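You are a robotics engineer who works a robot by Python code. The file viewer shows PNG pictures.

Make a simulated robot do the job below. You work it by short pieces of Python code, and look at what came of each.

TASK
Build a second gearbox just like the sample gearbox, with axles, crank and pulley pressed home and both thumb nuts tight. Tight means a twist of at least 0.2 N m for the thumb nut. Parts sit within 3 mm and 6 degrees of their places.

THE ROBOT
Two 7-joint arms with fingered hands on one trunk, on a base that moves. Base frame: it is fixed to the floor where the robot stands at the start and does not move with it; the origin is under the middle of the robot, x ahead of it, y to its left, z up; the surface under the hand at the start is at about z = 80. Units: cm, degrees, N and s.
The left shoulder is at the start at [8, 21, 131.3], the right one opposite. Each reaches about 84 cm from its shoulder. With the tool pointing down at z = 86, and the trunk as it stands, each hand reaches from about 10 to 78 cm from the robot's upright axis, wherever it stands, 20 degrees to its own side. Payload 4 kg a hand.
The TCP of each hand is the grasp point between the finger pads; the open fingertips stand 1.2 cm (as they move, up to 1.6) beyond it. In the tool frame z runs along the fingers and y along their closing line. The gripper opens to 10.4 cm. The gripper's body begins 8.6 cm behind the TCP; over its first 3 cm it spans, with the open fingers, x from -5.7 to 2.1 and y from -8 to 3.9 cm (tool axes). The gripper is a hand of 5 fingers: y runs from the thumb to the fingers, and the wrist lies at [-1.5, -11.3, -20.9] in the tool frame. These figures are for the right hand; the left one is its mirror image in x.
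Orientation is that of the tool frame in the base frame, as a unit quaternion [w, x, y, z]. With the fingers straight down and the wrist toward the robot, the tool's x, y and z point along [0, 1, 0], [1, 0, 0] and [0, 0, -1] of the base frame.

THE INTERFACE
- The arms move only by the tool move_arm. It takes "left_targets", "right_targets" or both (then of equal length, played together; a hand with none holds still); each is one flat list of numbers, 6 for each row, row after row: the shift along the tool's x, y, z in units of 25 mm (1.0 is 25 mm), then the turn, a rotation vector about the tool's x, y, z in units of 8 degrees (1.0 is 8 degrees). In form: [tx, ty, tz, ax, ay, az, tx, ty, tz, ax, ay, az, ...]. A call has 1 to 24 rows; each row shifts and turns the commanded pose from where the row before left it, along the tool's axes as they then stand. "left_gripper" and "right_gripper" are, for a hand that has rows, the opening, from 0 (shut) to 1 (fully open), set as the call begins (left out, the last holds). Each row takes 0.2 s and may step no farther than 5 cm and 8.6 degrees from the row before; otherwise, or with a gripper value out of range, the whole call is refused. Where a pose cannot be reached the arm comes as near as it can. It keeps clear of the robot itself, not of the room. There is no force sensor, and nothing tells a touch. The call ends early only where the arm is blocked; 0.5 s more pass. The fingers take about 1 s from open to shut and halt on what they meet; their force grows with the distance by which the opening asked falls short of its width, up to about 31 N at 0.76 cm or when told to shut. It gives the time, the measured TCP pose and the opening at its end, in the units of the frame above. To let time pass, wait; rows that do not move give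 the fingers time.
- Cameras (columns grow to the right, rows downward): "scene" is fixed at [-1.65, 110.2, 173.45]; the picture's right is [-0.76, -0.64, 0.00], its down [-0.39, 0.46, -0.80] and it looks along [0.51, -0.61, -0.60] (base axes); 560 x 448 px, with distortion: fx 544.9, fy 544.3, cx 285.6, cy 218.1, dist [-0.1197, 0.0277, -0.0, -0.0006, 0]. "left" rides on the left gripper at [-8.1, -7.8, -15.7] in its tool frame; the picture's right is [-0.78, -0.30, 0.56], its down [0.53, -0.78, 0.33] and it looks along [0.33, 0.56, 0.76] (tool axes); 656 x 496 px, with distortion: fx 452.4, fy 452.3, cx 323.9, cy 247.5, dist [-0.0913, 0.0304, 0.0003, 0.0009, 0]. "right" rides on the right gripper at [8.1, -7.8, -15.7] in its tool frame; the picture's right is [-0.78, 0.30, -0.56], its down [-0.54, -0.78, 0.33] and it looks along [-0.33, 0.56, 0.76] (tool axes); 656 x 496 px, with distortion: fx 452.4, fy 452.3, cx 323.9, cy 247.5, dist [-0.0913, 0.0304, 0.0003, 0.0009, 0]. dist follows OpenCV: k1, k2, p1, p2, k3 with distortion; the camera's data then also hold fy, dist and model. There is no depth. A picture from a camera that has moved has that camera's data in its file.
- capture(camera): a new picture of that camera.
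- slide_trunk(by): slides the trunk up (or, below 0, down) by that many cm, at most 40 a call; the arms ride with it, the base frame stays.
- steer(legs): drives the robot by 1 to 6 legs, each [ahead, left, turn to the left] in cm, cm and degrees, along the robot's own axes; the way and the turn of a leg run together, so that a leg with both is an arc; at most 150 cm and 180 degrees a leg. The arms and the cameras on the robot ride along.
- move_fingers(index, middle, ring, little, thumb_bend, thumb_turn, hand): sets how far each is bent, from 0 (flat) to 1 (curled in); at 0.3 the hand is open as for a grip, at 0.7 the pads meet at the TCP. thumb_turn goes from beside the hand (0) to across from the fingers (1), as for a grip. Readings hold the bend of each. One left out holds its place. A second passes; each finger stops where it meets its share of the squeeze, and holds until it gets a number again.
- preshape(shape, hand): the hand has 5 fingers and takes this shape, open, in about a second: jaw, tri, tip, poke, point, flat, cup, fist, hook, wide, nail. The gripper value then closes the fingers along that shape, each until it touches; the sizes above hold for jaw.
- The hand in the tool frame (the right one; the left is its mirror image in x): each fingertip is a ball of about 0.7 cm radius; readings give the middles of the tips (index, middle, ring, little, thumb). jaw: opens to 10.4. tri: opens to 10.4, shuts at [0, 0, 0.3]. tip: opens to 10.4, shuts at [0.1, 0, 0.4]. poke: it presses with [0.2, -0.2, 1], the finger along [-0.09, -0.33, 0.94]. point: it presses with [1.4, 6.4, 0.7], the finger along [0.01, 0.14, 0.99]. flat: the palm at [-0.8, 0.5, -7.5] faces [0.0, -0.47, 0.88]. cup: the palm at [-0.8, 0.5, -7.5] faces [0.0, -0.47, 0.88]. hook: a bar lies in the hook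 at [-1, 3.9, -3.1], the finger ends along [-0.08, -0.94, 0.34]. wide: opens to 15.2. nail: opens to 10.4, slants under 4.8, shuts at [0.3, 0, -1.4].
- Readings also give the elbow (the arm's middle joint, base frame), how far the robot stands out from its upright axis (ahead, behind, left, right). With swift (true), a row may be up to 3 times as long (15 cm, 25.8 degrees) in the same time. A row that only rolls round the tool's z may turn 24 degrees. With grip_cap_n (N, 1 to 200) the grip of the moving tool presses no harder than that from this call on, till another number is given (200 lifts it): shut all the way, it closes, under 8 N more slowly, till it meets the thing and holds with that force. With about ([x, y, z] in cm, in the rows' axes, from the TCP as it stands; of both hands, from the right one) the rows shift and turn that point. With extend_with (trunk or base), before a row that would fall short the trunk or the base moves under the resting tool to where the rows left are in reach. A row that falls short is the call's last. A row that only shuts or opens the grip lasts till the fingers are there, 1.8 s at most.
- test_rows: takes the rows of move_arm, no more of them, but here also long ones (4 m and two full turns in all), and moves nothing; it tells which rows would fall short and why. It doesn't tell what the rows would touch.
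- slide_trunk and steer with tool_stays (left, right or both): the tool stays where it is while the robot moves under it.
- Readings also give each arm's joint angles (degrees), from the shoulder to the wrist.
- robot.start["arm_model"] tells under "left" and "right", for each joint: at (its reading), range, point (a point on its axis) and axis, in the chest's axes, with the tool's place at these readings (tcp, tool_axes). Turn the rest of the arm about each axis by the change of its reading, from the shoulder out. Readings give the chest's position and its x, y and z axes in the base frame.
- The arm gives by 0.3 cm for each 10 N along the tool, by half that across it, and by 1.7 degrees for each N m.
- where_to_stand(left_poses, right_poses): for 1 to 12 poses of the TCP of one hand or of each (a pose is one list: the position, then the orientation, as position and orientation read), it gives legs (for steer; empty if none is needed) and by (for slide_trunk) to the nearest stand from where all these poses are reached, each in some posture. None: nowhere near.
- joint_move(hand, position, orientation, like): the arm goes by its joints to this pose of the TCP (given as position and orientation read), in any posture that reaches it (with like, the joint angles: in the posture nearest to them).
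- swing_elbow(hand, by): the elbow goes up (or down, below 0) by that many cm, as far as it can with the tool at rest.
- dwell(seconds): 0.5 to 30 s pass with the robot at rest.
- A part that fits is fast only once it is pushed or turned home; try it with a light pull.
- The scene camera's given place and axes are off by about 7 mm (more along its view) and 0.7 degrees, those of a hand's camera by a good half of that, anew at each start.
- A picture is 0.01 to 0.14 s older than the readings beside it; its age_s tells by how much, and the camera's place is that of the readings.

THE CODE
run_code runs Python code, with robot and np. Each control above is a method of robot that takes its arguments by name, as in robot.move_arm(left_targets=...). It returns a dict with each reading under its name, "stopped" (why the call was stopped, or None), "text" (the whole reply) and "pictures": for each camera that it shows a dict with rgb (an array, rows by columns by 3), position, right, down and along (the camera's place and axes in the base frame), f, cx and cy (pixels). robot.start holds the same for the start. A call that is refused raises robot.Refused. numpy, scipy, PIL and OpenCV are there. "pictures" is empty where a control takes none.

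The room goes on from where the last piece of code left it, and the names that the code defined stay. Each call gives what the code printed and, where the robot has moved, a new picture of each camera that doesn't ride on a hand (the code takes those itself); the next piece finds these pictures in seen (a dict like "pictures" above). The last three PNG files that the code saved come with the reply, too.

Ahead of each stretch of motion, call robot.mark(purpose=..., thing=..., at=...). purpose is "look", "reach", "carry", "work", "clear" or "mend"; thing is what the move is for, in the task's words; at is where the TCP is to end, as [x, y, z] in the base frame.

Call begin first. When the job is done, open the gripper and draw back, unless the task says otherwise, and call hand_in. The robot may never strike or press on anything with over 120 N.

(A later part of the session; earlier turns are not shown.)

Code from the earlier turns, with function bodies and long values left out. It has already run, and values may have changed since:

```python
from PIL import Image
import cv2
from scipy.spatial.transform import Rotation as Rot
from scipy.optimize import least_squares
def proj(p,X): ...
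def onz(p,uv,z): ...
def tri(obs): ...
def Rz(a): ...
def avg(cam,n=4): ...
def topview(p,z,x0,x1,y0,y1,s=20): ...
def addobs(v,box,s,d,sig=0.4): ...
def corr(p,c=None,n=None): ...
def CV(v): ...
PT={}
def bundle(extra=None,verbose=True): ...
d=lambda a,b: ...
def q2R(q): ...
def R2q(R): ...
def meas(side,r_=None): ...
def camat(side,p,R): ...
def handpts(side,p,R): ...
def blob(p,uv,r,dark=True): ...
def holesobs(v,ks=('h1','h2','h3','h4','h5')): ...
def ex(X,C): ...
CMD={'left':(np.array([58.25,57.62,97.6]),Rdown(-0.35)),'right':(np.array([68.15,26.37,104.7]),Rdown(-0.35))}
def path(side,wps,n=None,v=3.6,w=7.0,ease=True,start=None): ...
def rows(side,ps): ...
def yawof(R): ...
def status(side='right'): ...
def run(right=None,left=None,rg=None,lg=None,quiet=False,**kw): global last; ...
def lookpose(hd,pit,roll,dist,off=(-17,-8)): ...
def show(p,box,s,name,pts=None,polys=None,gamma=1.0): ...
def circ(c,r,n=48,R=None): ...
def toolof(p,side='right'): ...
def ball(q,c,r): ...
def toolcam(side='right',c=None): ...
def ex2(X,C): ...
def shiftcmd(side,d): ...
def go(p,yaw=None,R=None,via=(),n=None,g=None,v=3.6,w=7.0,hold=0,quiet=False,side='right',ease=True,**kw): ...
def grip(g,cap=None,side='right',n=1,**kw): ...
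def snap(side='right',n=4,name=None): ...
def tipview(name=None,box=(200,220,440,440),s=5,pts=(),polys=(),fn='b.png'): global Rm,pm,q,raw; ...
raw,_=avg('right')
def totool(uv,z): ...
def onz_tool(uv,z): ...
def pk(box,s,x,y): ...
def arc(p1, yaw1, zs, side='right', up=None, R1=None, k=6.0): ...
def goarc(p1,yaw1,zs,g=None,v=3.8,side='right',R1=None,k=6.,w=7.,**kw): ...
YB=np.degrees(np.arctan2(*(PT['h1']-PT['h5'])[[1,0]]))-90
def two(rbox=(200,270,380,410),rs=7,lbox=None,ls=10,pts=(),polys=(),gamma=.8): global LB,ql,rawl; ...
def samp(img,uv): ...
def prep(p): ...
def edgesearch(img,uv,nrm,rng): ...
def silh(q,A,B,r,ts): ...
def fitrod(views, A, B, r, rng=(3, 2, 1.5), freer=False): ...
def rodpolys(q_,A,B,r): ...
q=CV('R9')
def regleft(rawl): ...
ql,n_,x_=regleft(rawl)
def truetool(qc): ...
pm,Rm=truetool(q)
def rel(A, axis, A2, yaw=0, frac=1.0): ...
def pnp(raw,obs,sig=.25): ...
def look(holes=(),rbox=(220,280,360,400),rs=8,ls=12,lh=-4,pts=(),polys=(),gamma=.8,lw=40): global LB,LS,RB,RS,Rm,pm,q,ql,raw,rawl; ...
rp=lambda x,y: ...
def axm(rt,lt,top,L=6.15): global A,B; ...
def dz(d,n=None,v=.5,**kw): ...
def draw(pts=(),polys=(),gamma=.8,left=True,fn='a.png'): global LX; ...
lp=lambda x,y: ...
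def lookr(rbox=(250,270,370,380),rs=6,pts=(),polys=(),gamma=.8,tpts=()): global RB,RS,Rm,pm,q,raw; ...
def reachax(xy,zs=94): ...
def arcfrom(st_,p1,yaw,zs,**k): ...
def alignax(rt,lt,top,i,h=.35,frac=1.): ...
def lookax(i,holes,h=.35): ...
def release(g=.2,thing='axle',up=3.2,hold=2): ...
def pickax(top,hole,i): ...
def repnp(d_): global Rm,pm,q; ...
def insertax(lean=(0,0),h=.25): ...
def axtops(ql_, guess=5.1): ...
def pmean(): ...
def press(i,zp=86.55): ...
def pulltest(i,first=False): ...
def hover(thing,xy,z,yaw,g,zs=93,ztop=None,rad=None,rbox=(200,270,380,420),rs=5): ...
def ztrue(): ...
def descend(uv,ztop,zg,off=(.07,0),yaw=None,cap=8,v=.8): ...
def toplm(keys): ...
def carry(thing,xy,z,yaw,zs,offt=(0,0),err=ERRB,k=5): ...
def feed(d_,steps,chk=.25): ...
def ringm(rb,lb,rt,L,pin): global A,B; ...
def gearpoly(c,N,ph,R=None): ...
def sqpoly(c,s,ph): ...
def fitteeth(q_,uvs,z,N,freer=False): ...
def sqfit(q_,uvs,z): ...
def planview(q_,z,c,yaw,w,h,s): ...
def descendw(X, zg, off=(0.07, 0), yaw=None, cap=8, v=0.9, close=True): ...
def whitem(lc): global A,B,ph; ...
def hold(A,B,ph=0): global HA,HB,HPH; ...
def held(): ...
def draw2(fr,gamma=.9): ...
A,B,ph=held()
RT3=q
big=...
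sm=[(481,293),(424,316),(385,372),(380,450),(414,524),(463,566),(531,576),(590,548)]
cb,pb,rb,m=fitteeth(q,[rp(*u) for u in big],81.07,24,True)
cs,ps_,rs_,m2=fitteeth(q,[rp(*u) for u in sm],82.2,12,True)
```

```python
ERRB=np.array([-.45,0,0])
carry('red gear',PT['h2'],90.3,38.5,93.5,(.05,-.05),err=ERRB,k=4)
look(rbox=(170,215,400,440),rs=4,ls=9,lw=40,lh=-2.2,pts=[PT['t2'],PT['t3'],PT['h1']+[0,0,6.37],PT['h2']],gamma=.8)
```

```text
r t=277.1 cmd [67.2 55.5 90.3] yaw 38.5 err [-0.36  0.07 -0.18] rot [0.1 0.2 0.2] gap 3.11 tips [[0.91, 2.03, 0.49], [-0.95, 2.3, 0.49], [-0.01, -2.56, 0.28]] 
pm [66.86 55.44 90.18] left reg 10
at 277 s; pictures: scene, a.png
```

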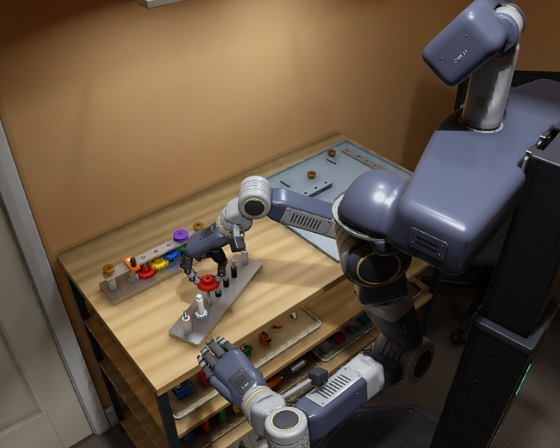

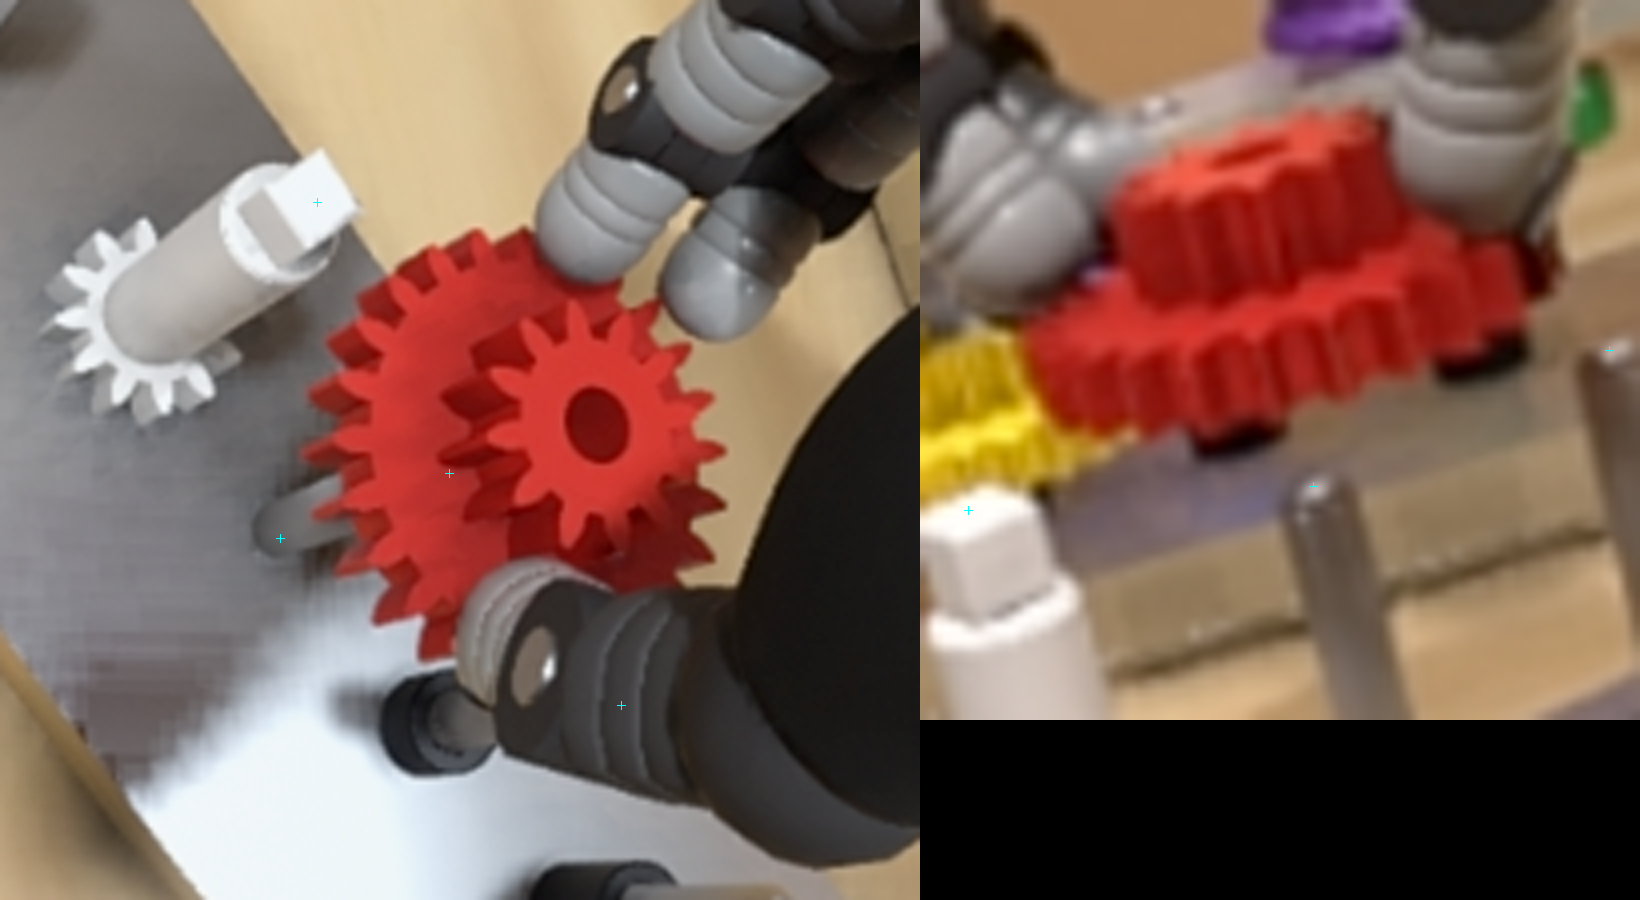

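```python
PT['w']=PT['h1']+[0,0,6.37]
repnp({'w':(313,200),'h2':(276,532)})
cw,pw,rw,m=fitteeth(q,[rp(*u) for u in [(147,216),(103,229),(67,264),(54,318),(75,365),(113,401),(165,413),(211,397)]],82.42,12);print('white',cw-PT['h1'],pw,m)
GH=1.95;GB=.82
def gearfit(bore,lbore,big,sm,ph0=None,pin=None):
    global A,B,ph,GR
    B0=tri([(q,rp(*bore)),(ql,lp(*lbore))])[0]
    _,pb,_,_=fitteeth(q,[rp(*u) for u in big],B0[2]-(GH-GB),24);_,ps_,_,_=fitteeth(q,[rp(*u) for u in sm],B0[2],12)
    p0=ps_+(((pb-7.5)-ps_+7.5)%15-7.5)
    def model(x):
        R=Rot.from_rotvec(np.radians([x[3],x[4],0])).as_matrix();o=[]
        for N,dz_,off in ((24,-(GH-GB),7.5),(12,0,0)):
            a=np.radians(x[5]+off+360/N*np.arange(N));o.append(x[:3]+np.c_[.1*(N+2)*np.cos(a),.1*(N+2)*np.sin(a),dz_+0*a]@R.T)
        return o,R
    x0=np.r_[B0,0,0,p0];(Mb,Ms),_=model(x0);Ub=np.array([rp(*u) for u in big]);Us=np.array([rp(*u) for u in sm])
    ib=np.linalg.norm(proj(q,Mb)[None]-Ub[:,None],axis=2).argmin(1);is_=np.linalg.norm(proj(q,Ms)[None]-Us[:,None],axis=2).argmin(1)
    def f(x):
        (Mb,Ms),R=model(x);return np.r_[(proj(q,Mb[ib])-Ub).ravel()/.7,(proj(q,Ms[is_])-Us).ravel()/.7,(proj(q,x[:3])[0]-rp(*bore))/.25,(proj(ql,x[:3])[0]-lp(*lbore))/.3]
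    s=least_squares(f,x0,loss='soft_l1');x=s.x;GR=model(x)[1];B=x[:3];A=B-GR[:,2]*GH;ph=x[5]
    print('rms',np.sqrt(np.mean(s.fun**2)).round(2),'bottom',A-PT[pin],'top',B-PT[pin],'tilt',np.degrees(GR[:2,2]),'ph',ph.round(1),'tool',Rm.T@(A-pm))
def gearpolys(A,B,ph):
    ax=(B-A)/np.linalg.norm(B-A);rv=np.cross([0,0,1],ax);R=Rot.from_rotvec(rv).as_matrix()
    return [gearpoly(B,12,ph,R),gearpoly(A+ax*GB,24,ph+7.5,R),circ(A,2.6,R=R),circ(B,.43,R=R)]
gearfit((597,425),(1250,153),[(481,229),(432,249),(389,278),(359,320),(338,377),(331,440),(343,507),(370,560),(714,399),(726,452),(724,507),(716,560)],[(571,302),(521,317),(488,369),(485,434),(519,498),(570,546),(688,346),(626,313)],pin='t2')
draw(polys=gearpolys(A,B,ph)+[gearpoly(cw,12,pw)])
```

```text
pnp [ 0.04  0.01 -0.04 -0.06  0.03 -0.02] [[0.0, -0.3], [0.0, 0.6]] pm [66.87 55.39 90.23]
white [0.14 0.03 0.81] 10.558985536869832 0.974211938322196
rms 1.29 bottom [-0.04 -0.17  1.4 ] top [-0.01 -0.15  3.35] tilt [1.06 0.67] ph 13.1 tool [ 0.1  -0.2   2.08]
at 277 s; pictures: a.png
```

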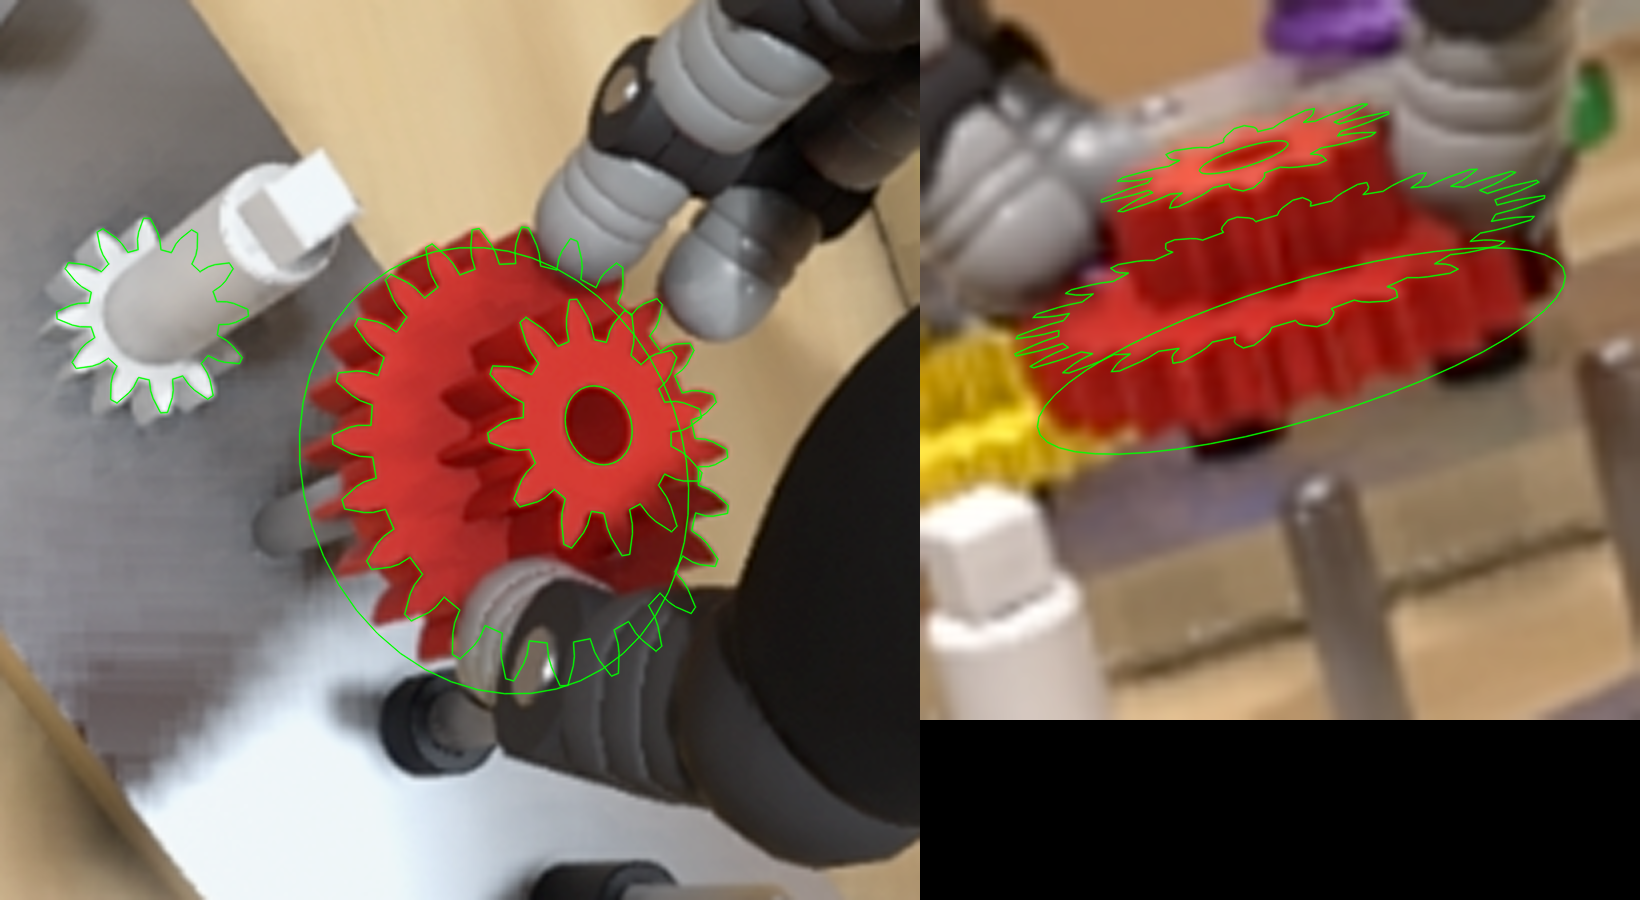

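```python
A=A+[0,-.04,0];B=B+[0,-.04,0];hold(A,B,ph)
p2,R2=rel(A,B-A,PT['t2']+[0,0,.28],yaw=14.6-ph,frac=.5);go(p2,R=R2,n=3)
look(rbox=(175,225,365,425),rs=4,ls=9,lw=38,lh=-2.2)
A,B,ph=held();print(A-PT['t2'],ph)
draw(pts=[PT['w'],PT['h2'],PT['t2']],polys=gearpolys(A,B,ph)[2:]+[gearpoly(PT['h1']+[0,0,.8],12,pw),circ(PT['h3'],.72),circ(PT['h3']+[0,0,1.03],.72)])
```

```text
r t=278.2 cmd [67.22 55.71 89.18] yaw 40.0 err [-0.27 -0.01 -0.24] rot [-0.2  0.1  0.1] gap 3.11 tips [[0.91, 2.03, 0.49], [-0.95, 2.3, 0.49], [-0.01, -2.56, 0.28]] 
pm [66.86 55.93 89.09] left reg 10
[-0.02  0.33  0.26] 14.53602075325789
at 278 s; pictures: scene, a.png
```

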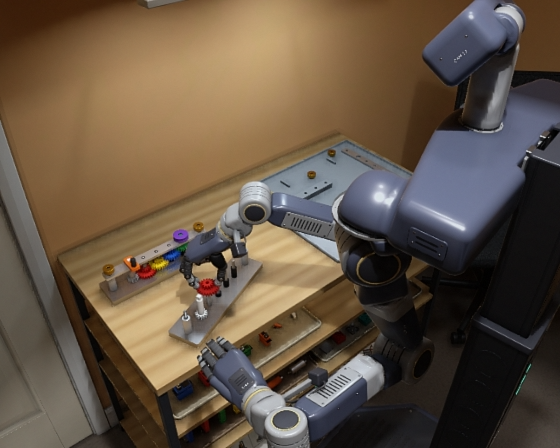

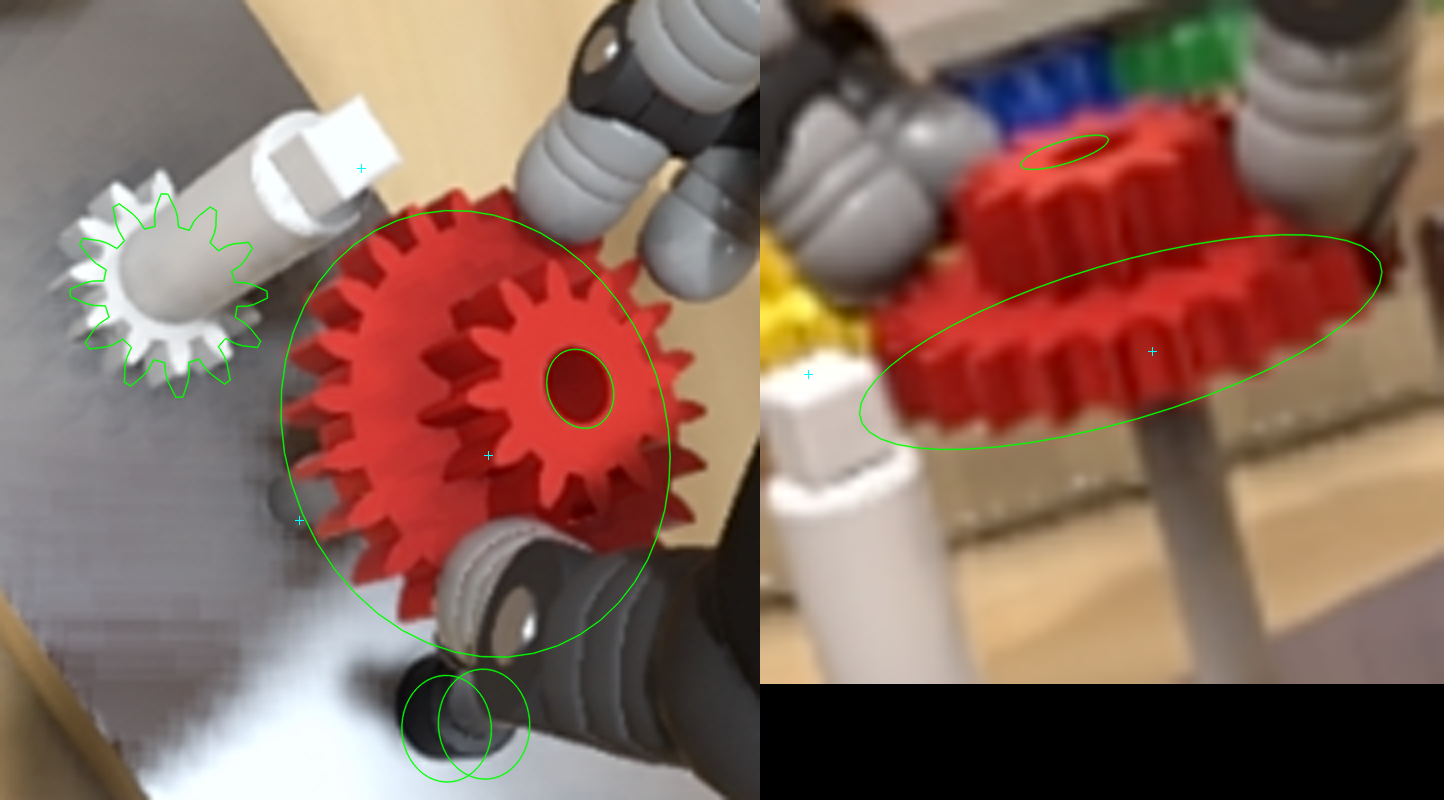

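```python
cw,pw,rw,m=fitteeth(q,[rp(*u) for u in [(163,170),(114,184),(80,220),(70,272),(88,322),(128,360),(180,375),(228,358)]],82.44,12);print(pw)
u=(proj(q,cw)[0]+.5-RB[:2])*RS-.5;PT['wg']=PT['h1']+[0,0,.82]
repnp({'w':(352,146),'h2':(293,500),'wg':tuple(u)});A,B,ph=held();print(A-PT['t2'])
Bt,e=tri([(q,rp(579,388)),(ql,lp(1088,148))]);print(Bt-PT['t2'],e,B-PT['t2'])
draw(pts=[PT['w'],PT['h2'],PT['t2']],polys=gearpolys(A,B,ph)[2:]+[gearpoly(PT['h1']+[0,0,.8],12,pw),circ(PT['h3'],.72),circ(PT['h3']+[0,0,1.03],.72)])
```

```text
11.454650212790042
pnp [ 0.09  0.19 -0.05 -0.18 -0.   -0.03] [[0.4, -0.2], [0.1, 0.0], [-1.3, 0.5]] pm [66.82 55.66 89.09]
[-0.06  0.05  0.26]
[-0.01  0.1   2.16] [[-0.0, -0.4], [0.2, -0.0]] [-0.04  0.08  2.21]
at 278 s; pictures: a.png
```

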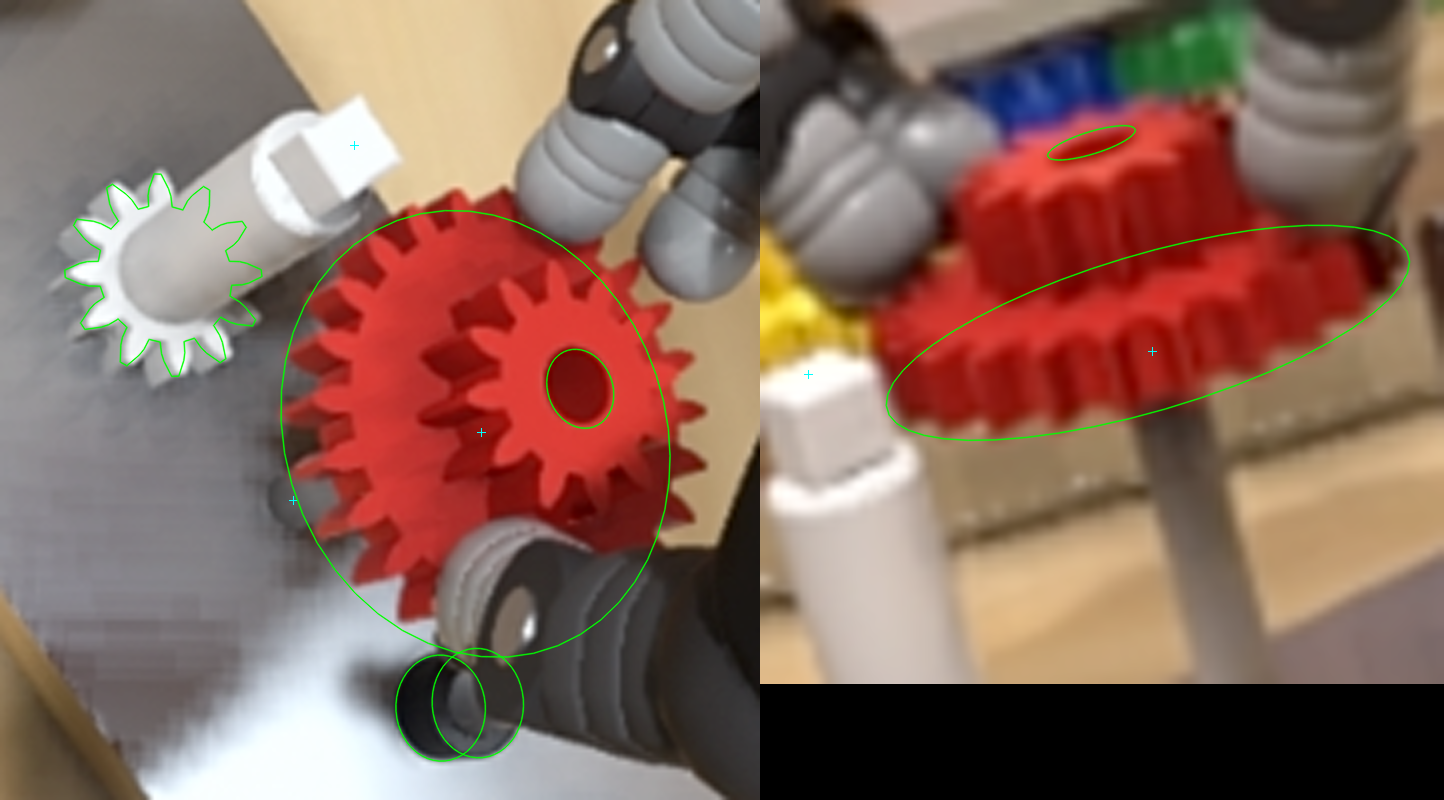

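```python
ok=feed([.03,-.07,0],(.2,.45,.75),chk=.12);assert ok
c,R=CMD['right'];go([c[0],c[1],84.95],v=.9,ease=False)
look(rbox=(150,190,330,370),rs=5,ls=9,lw=38,lh=-2.2)
```

```text
r t=279.2 cmd [67.25 55.64 88.43] yaw 40.0 err [-0.36  0.04 -0.11] rot [-0.3  0.   0.5] gap 3.11 tips [[0.91, 2.03, 0.49], [-0.95, 2.3, 0.49], [-0.01, -2.56, 0.28]] 
ez -0.07
r t=280.4 cmd [67.25 55.64 84.95] yaw 40.0 err [-0.47  0.08 -0.07] rot [-0.2 -0.   0.5] gap 3.11 tips [[0.91, 2.03, 0.49], [-0.93, 2.41, 0.46], [-0.01, -2.56, 0.28]] 
pm [66.91 55.55 84.85] left reg 10
at 280 s; pictures: scene, a.png
```

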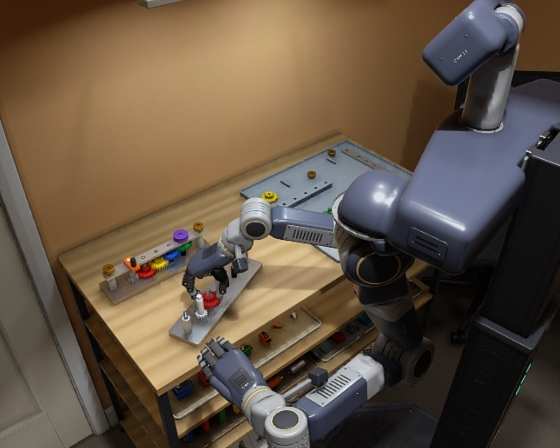

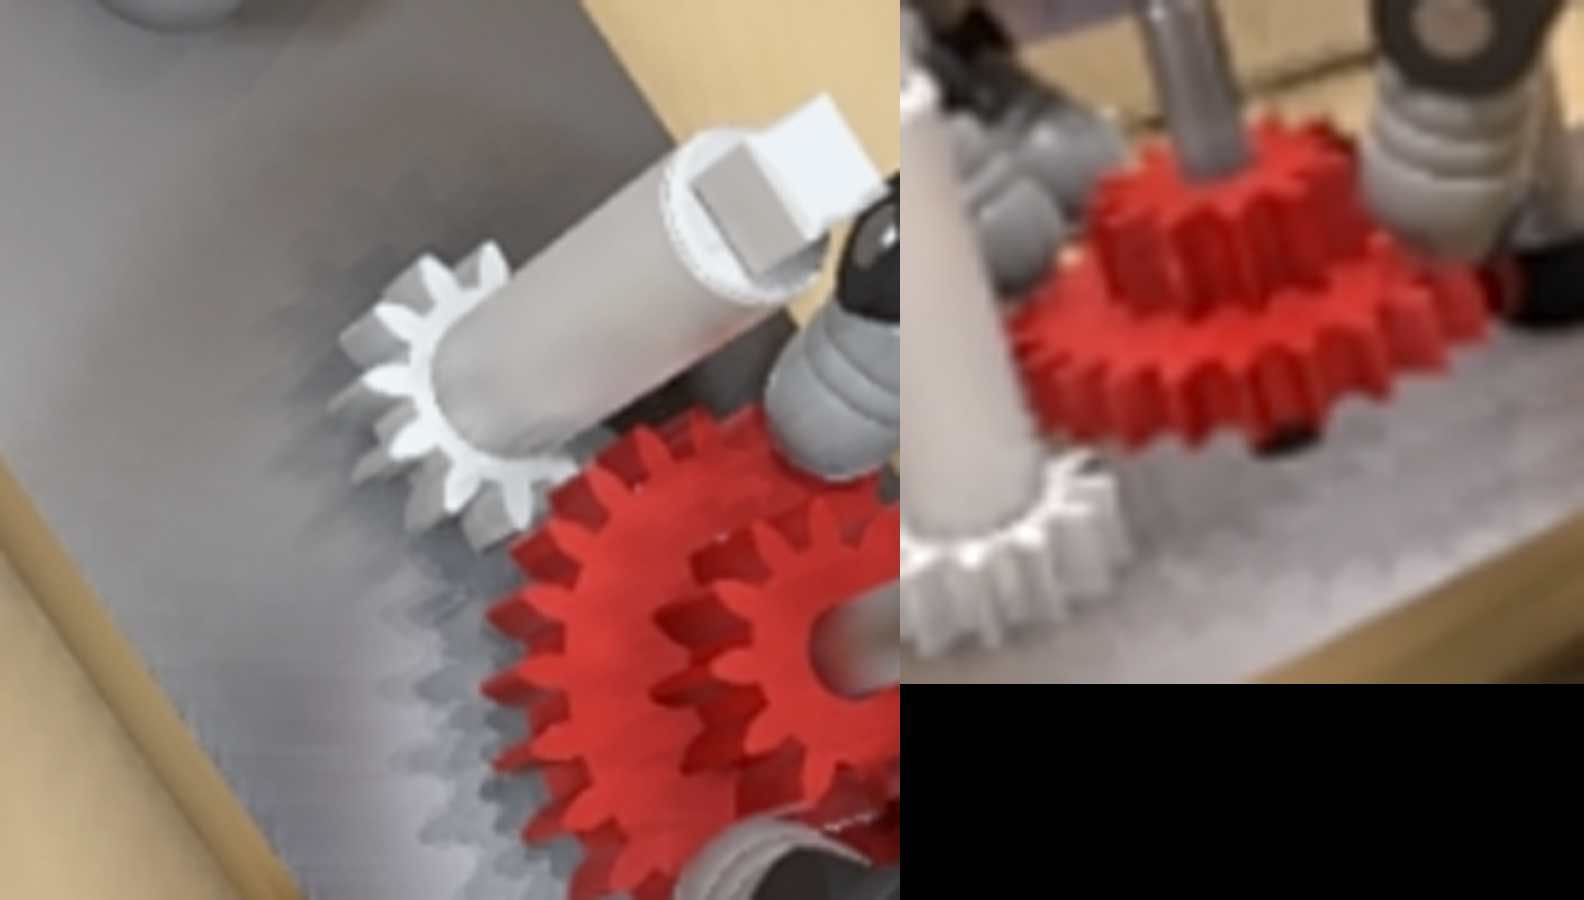

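```python
dz(-.7,n=3);ez=pmean()[2]-CMD['right'][0][2];print(ez)
if ez<.1: dz(-.5,n=2)
look(rbox=(150,190,330,370),rs=4,ls=8,lw=38,lh=-1.5);A,B,ph=held();print(A-PT['h2'])
draw(polys=[circ(PT['h2'],2.6)])
```

```text
r t=281.2 cmd [67.25 55.64 84.25] yaw 40.0 err [-0.41  0.08  0.24] rot [-0.1  0.   0.5] gap 3.11 tips [[0.91, 2.03, 0.49], [-0.93, 2.41, 0.46], [-0.01, -2.56, 0.28]] 
0.24406892877081532
pm [66.85 55.62 84.5 ] left reg 10
[-0.03  0.02  0.8 ]
at 281 s; pictures: scene, a.png
```

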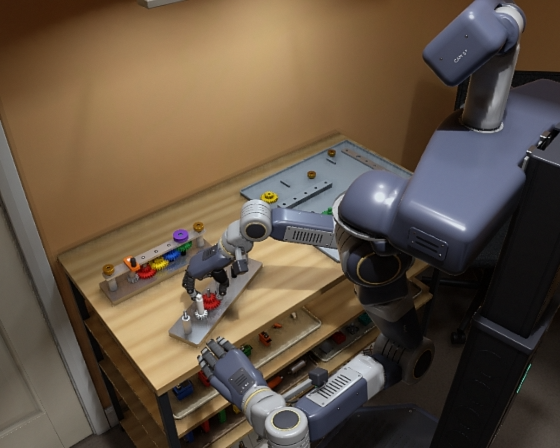

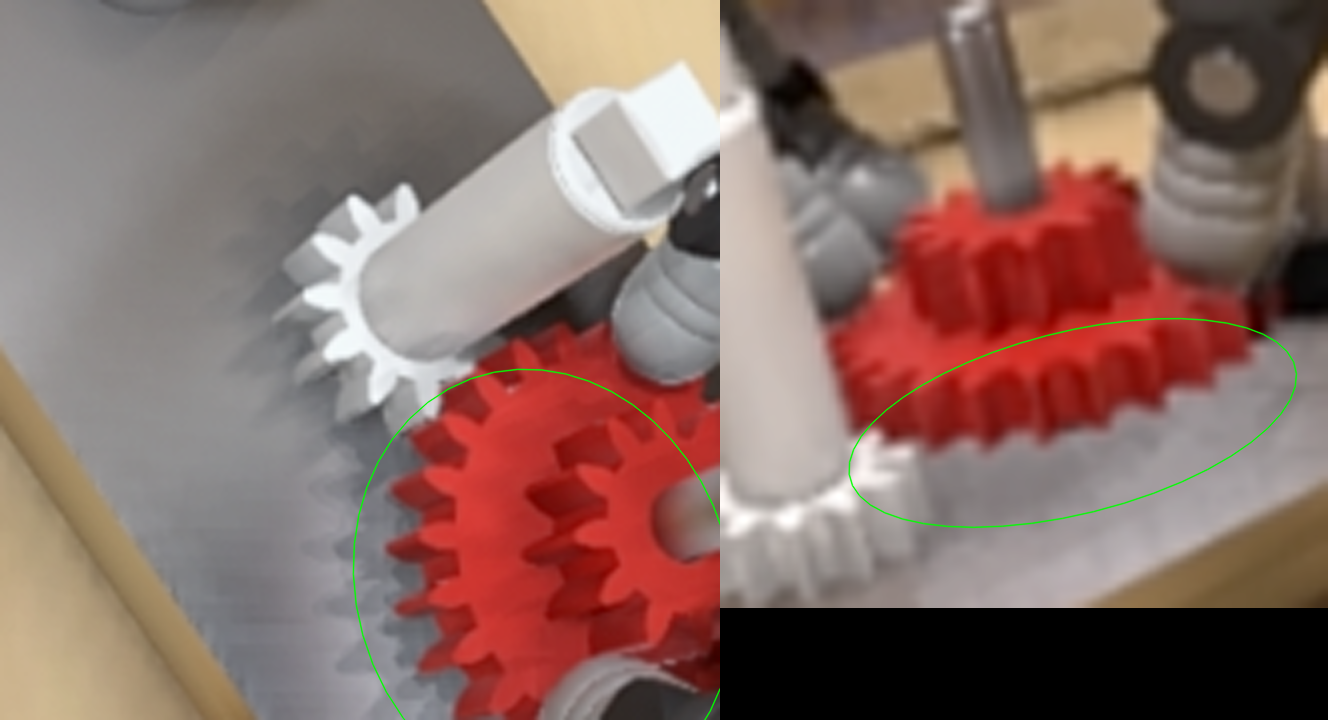

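```python
cw,pw,rw,m=fitteeth(q,[rp(*u) for u in [(404,184),(352,196),(314,235),(304,294),(326,354),(373,402),(432,416)]],82.44,12);print('white',cw-PT['h1'],pw,m)
cr,pr_,rr,m=fitteeth(q,[rp(*u) for u in [(562,327),(513,340),(472,373),(441,415),(421,472),(414,535),(423,600),(447,658),(485,712)]],83.25,24);print('red',cr-PT['h2'],pr_,m)
mid=(PT['h1']+PT['h2'])/2
a=planview(q,82.44,mid,YB,8,6,90);b=planview(q,83.25,mid,YB,8,6,90)
def topx(X,c,yaw,w,h,s):
    l=(np.array(X)-c)@Rz(yaw);return np.c_[(w/2-l[:,1])*s,(h/2-l[:,0])*s]
for im in (a,b):
    for P_ in (gearpoly(cw,12,pw),gearpoly(cr,24,pr_)): cv2.polylines(im,[np.round(topx(P_,mid,YB,8,6,90)*16).astype(np.int32)],False,(0,255,0),1,cv2.LINE_AA,4)
Image.fromarray(np.hstack([a,b])).save('a.png')
```

```text
white [0.09 0.09 0.83] 12.013651984648506 0.9979357735885422
red [-0.01  0.07  1.64] 6.513206571695129 0.9926680933668081
at 281 s; pictures: a.png
```

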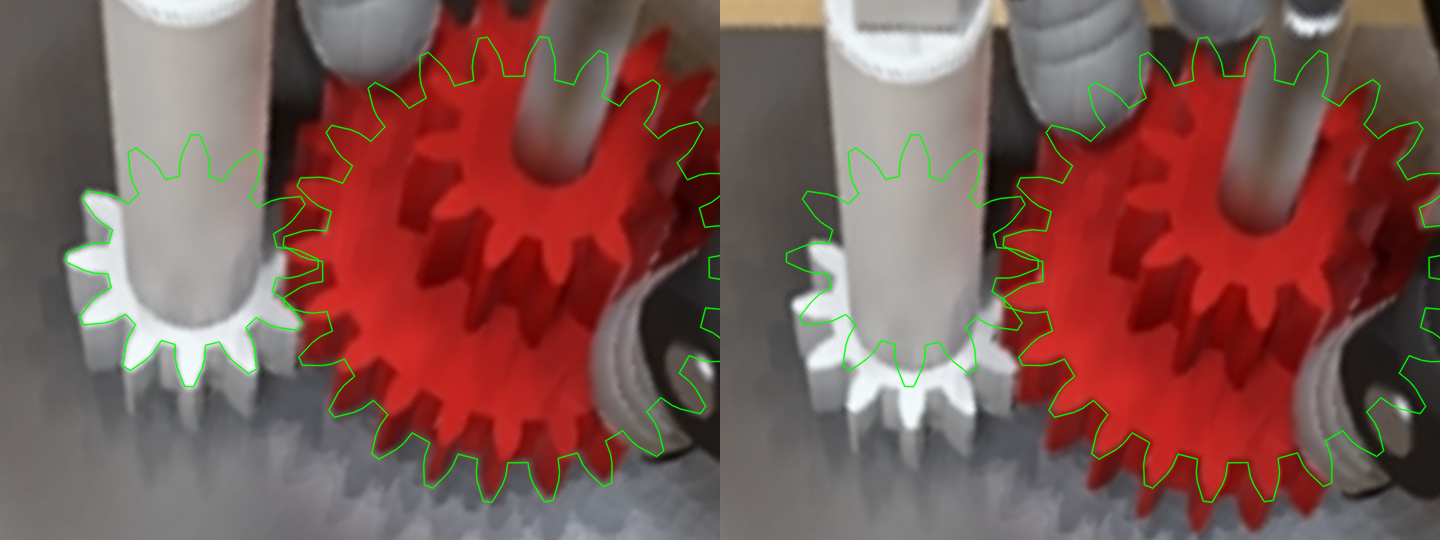

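```python
def rock(angles,dzs,axis_tool):
    c,R=CMD['right'];ax=c+R@axis_tool;ps=[]
    for a_,z_ in zip(angles,dzs): ps.append((ax+Rz(a_)@(c-ax)+[0,0,z_],Rz(a_)@R))
    return run(right=ps)
robot.mark(purpose='work',thing='red gear',at=(CMD['right'][0]-[0,0,.6]).tolist())
rock([0,-1.5,-3,-1,1,3,1.5,0,0],[.17,.17,.17,.17,.17,.17,.15,.05,-.05],HA*[1,1,0]);print(pmean()[2]-CMD['right'][0][2])
look(rbox=(150,190,330,370),rs=4,ls=8,lw=38,lh=-1.5);A,B,ph=held();print(A-PT['h2'])
draw(polys=[circ(PT['h2'],2.6)])
```

```text
r t=283.5 cmd [67.25 55.64 84.2 ] yaw 40.0 err [-0.37  0.03 -0.07] rot [-0.3  0.   0.6] gap 3.11 tips [[0.91, 2.03, 0.49], [-0.93, 2.41, 0.46], [-0.01, -2.56, 0.28]] 
-0.04533569691712103
pm [66.9  55.58 84.18] left reg 9
[ 0.02 -0.03  0.48]
at 283 s; pictures: scene, a.png
```

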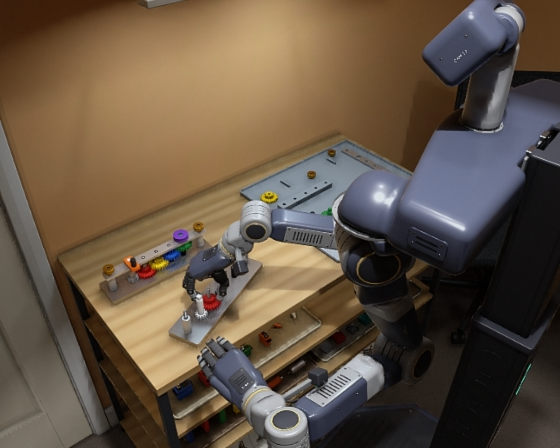

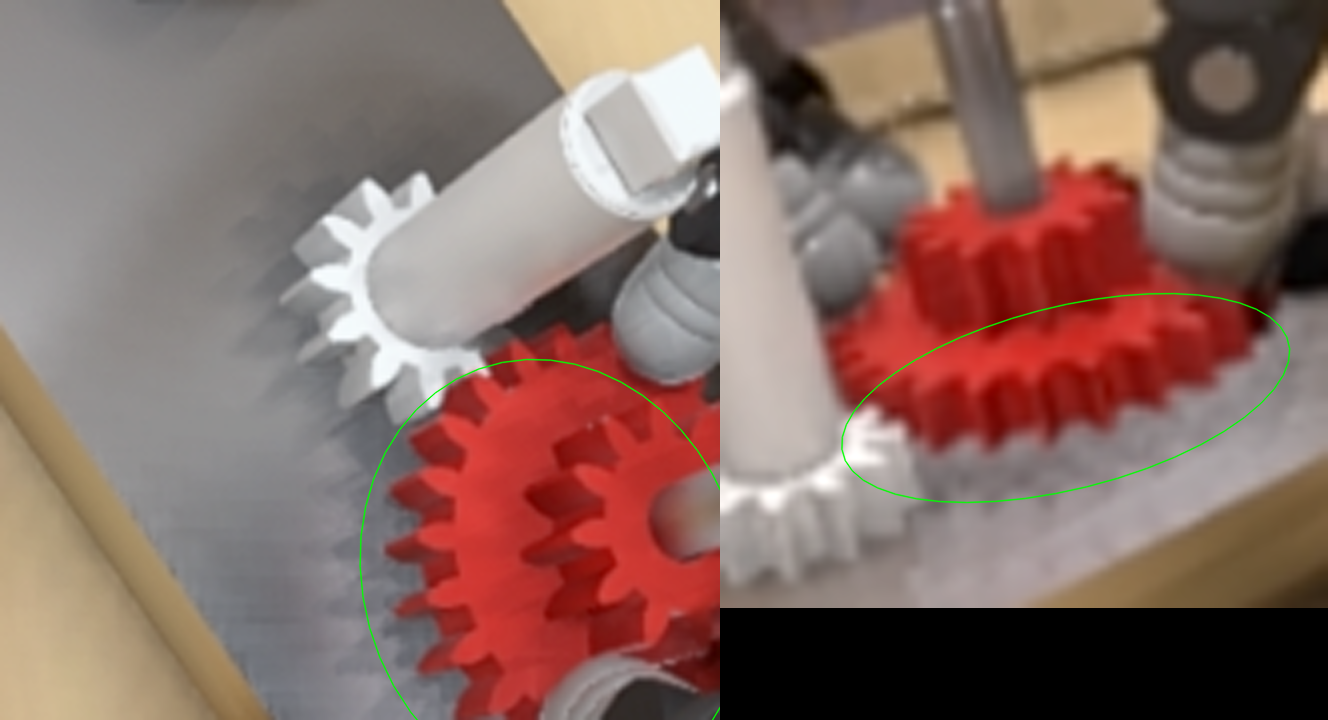

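```python
dz(-.45,n=2);print(pmean()[2])
release(g=.42,thing='red gear',up=6,hold=2)
look(rbox=(170,240,370,440),rs=4,ls=7,lw=50,lh=-6.5);draw(polys=[circ(PT['h2'],2.6)]);Image.open('a.png').save('b.png');QR=q;QRB=(RB,RS)
hover('yellow gear',(85.15,13.9),85.0,0,.42,zs=92.5,ztop=82.2,rad=1.4,rbox=(190,240,380,420),rs=4)
```

```text
r t=284.2 cmd [67.25 55.64 83.75] yaw 40.0 err [-0.46  0.06 -0.03] rot [-0.3  0.   0.6] gap 3.11 tips [[0.91, 2.03, 0.49], [-0.93, 2.41, 0.46], [-0.16, -2.61, 0.33]] 
83.75374394769662
r t=286.4 cmd [67.25 55.64 89.75] yaw 40.0 err [-0.4   0.21 -0.07] rot [-0.2 -0.   0.6] gap 4.4 tips [[0.89, 2.9, 0.44], [-0.83, 2.86, 0.44], [-0.05, -3.02, 0.35]] 
pm [66.72 55.79 89.75] left reg 10
r t=290.6 cmd [85.15 13.9  85.  ] yaw 0.0 err [0.05 0.25 0.11] rot [0.1 0.1 0.6] gap 4.4 tips [[0.89, 2.9, 0.44], [-0.83, 2.86, 0.44], [-0.05, -3.02, 0.35]] 
pm [85.07 14.14 85.02]
at 291 s; pictures: scene, b.png, a.png
```

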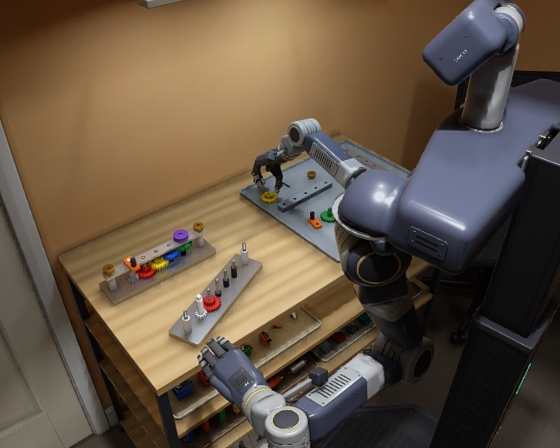

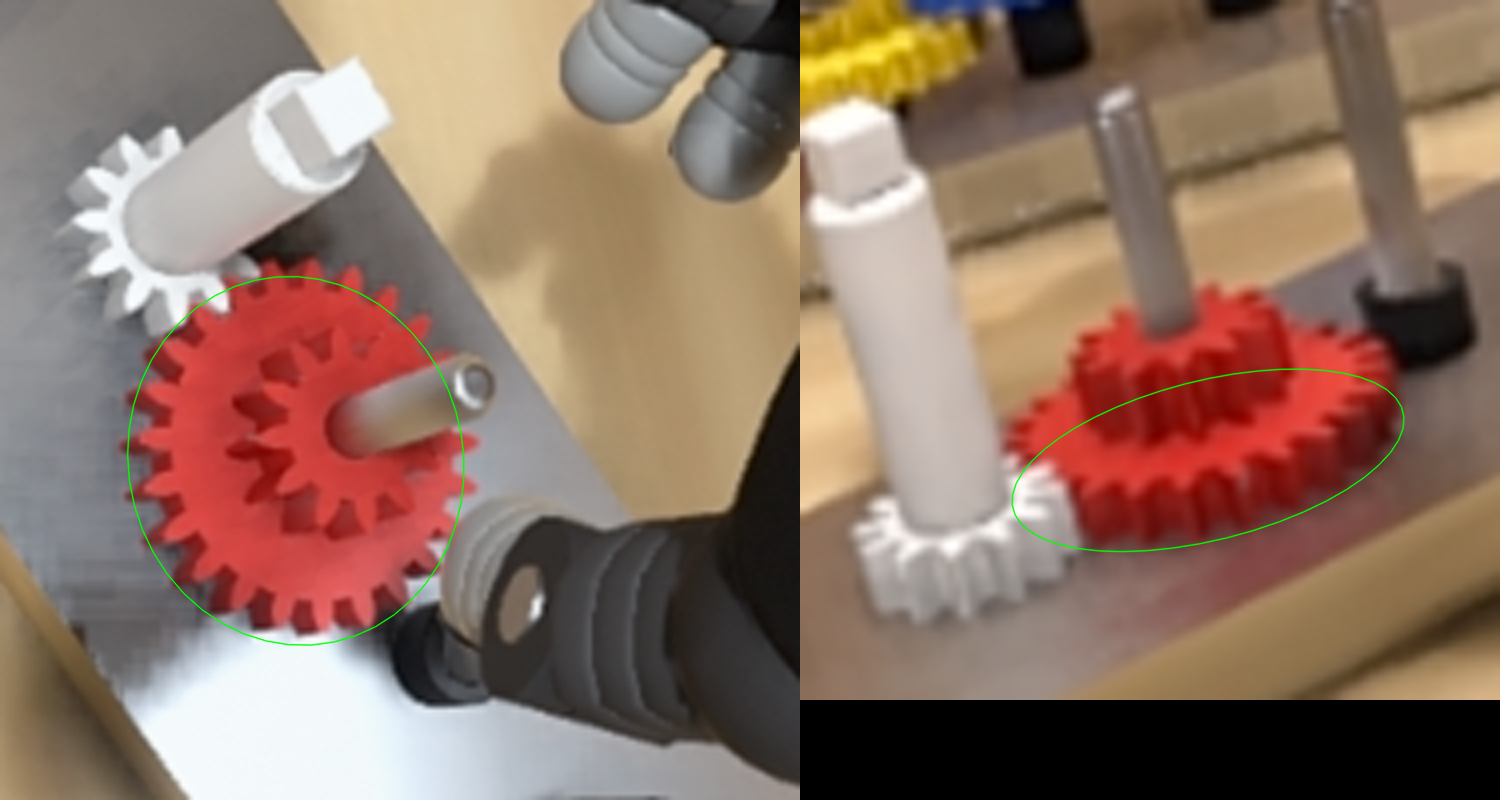

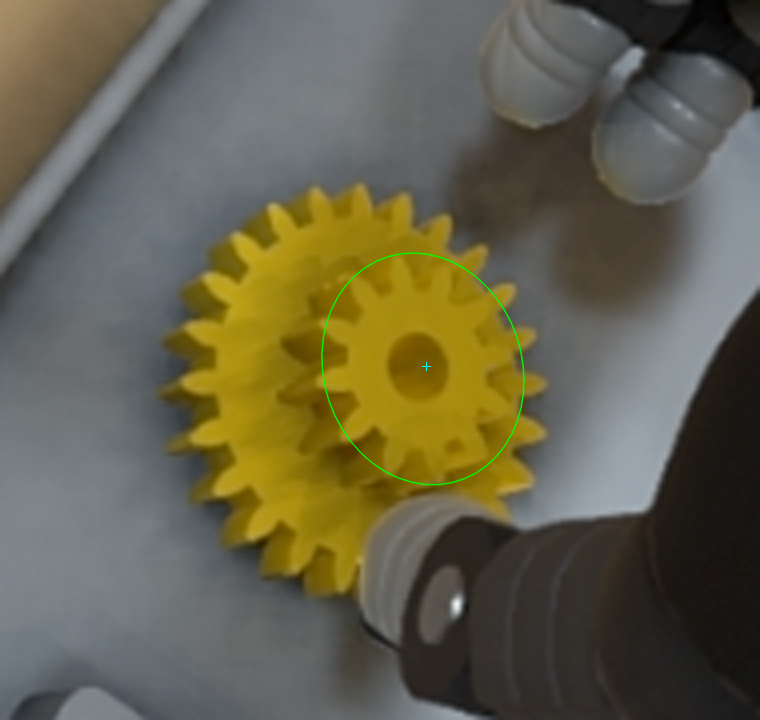

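```python
def phase2(q_,P,big,sm,ztop):
    cb,pb,_,m=fitteeth(q_,[P(*u) for u in big],ztop-(GH-GB),24);cs,ps_,_,m2=fitteeth(q_,[P(*u) for u in sm],ztop,12)
    p=ps_+(((pb-7.5)-ps_+7.5)%15-7.5);print('big',cb,round(pb,1),round(m,2),'small',cs,round(ps_,1),round(m2,2),'->',round(p,1));return p
PR=phase2(QR,lambda x,y:pk(QRB[0][:2],QRB[1],x,y),[(356,265),(397,287),(431,316),(480,442),(478,486),(312,258),(272,261),(148,440),(154,490),(167,535),(195,577),(231,607),(270,624),(318,628),(367,622)],[(332,326),(288,343),(264,384),(257,440),(279,493),(318,528),(369,534),(410,508)],83.57)
PY=phase2(q,rp,[(362,183),(408,193),(451,215),(488,245),(516,284),(536,330),(548,383),(547,434),(532,486),(316,187),(271,203),(233,234),(205,275),(188,327),(184,383),(192,437),(214,490),(247,535)],[(399,255),(354,274),(323,321),(318,384),(346,440),(389,478),(436,486)],82.2)
descendw(onz(q,rp(418,366),82.2),82.28,off=(.05,.05),cap=12)
dz(1.2,n=3)
lookr(rbox=(220,220,420,420),rs=3)
```

```text
big [66.62 55.65 82.44] 6.7 0.82 small [66.53 55.65 83.57] -14.8 0.97 -> -15.8
big [85.13 13.95 81.07] -1.6 0.97 small [85.1  13.94 82.2 ] 5.1 0.94 -> 5.9
obj tool [-0.16  0.05  2.84]
r t=291.7 cmd [85.15 13.69 82.24] yaw 0.0 err [-0.16  0.29  0.11] rot [0.1 0.1 0.6] gap 4.4 tips [[0.89, 2.9, 0.44], [-0.83, 2.86, 0.44], [-0.05, -3.02, 0.35]] 
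r t=292.8 cmd [85.15 13.69 82.24] yaw 0.0 err [-0.01  0.27  0.23] rot [ 0.1 -0.1  0.6] gap 2.78 tips [[0.93, 1.47, 0.44], [-0.9, 2.25, 0.44], [0.01, -2.53, 0.3]] 
r t=293.9 cmd [85.15 13.69 83.44] yaw 0.0 err [-0.06  0.18 -0.01] rot [0.  0.  0.6] gap 1.82 tips [[0.89, 1.15, 0.52], [-0.88, 1.39, 0.23], [-0.08, -2.07, 0.34]] 
pm [85.12 13.86 83.37]
at 294 s; pictures: scene, a.png
```

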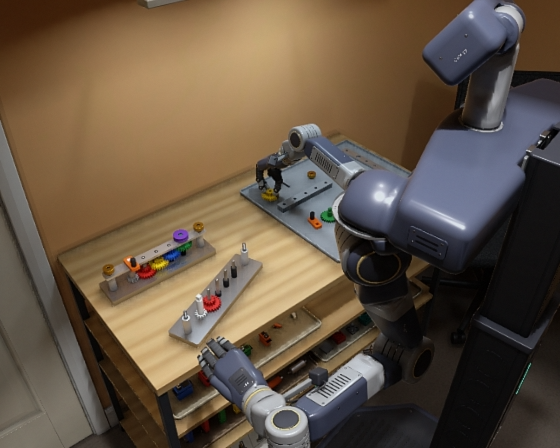

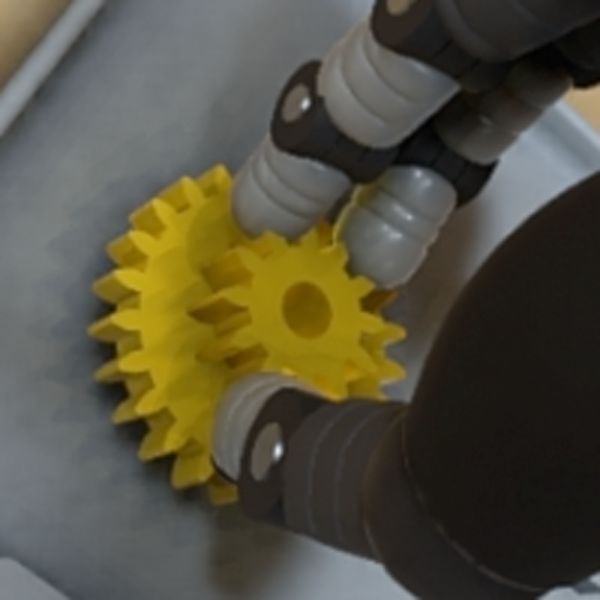

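```python
lookr(rbox=(235,255,375,400),rs=7)
```

```text
pm [85.12 13.86 83.37]
at 294 s; pictures: a.png
```

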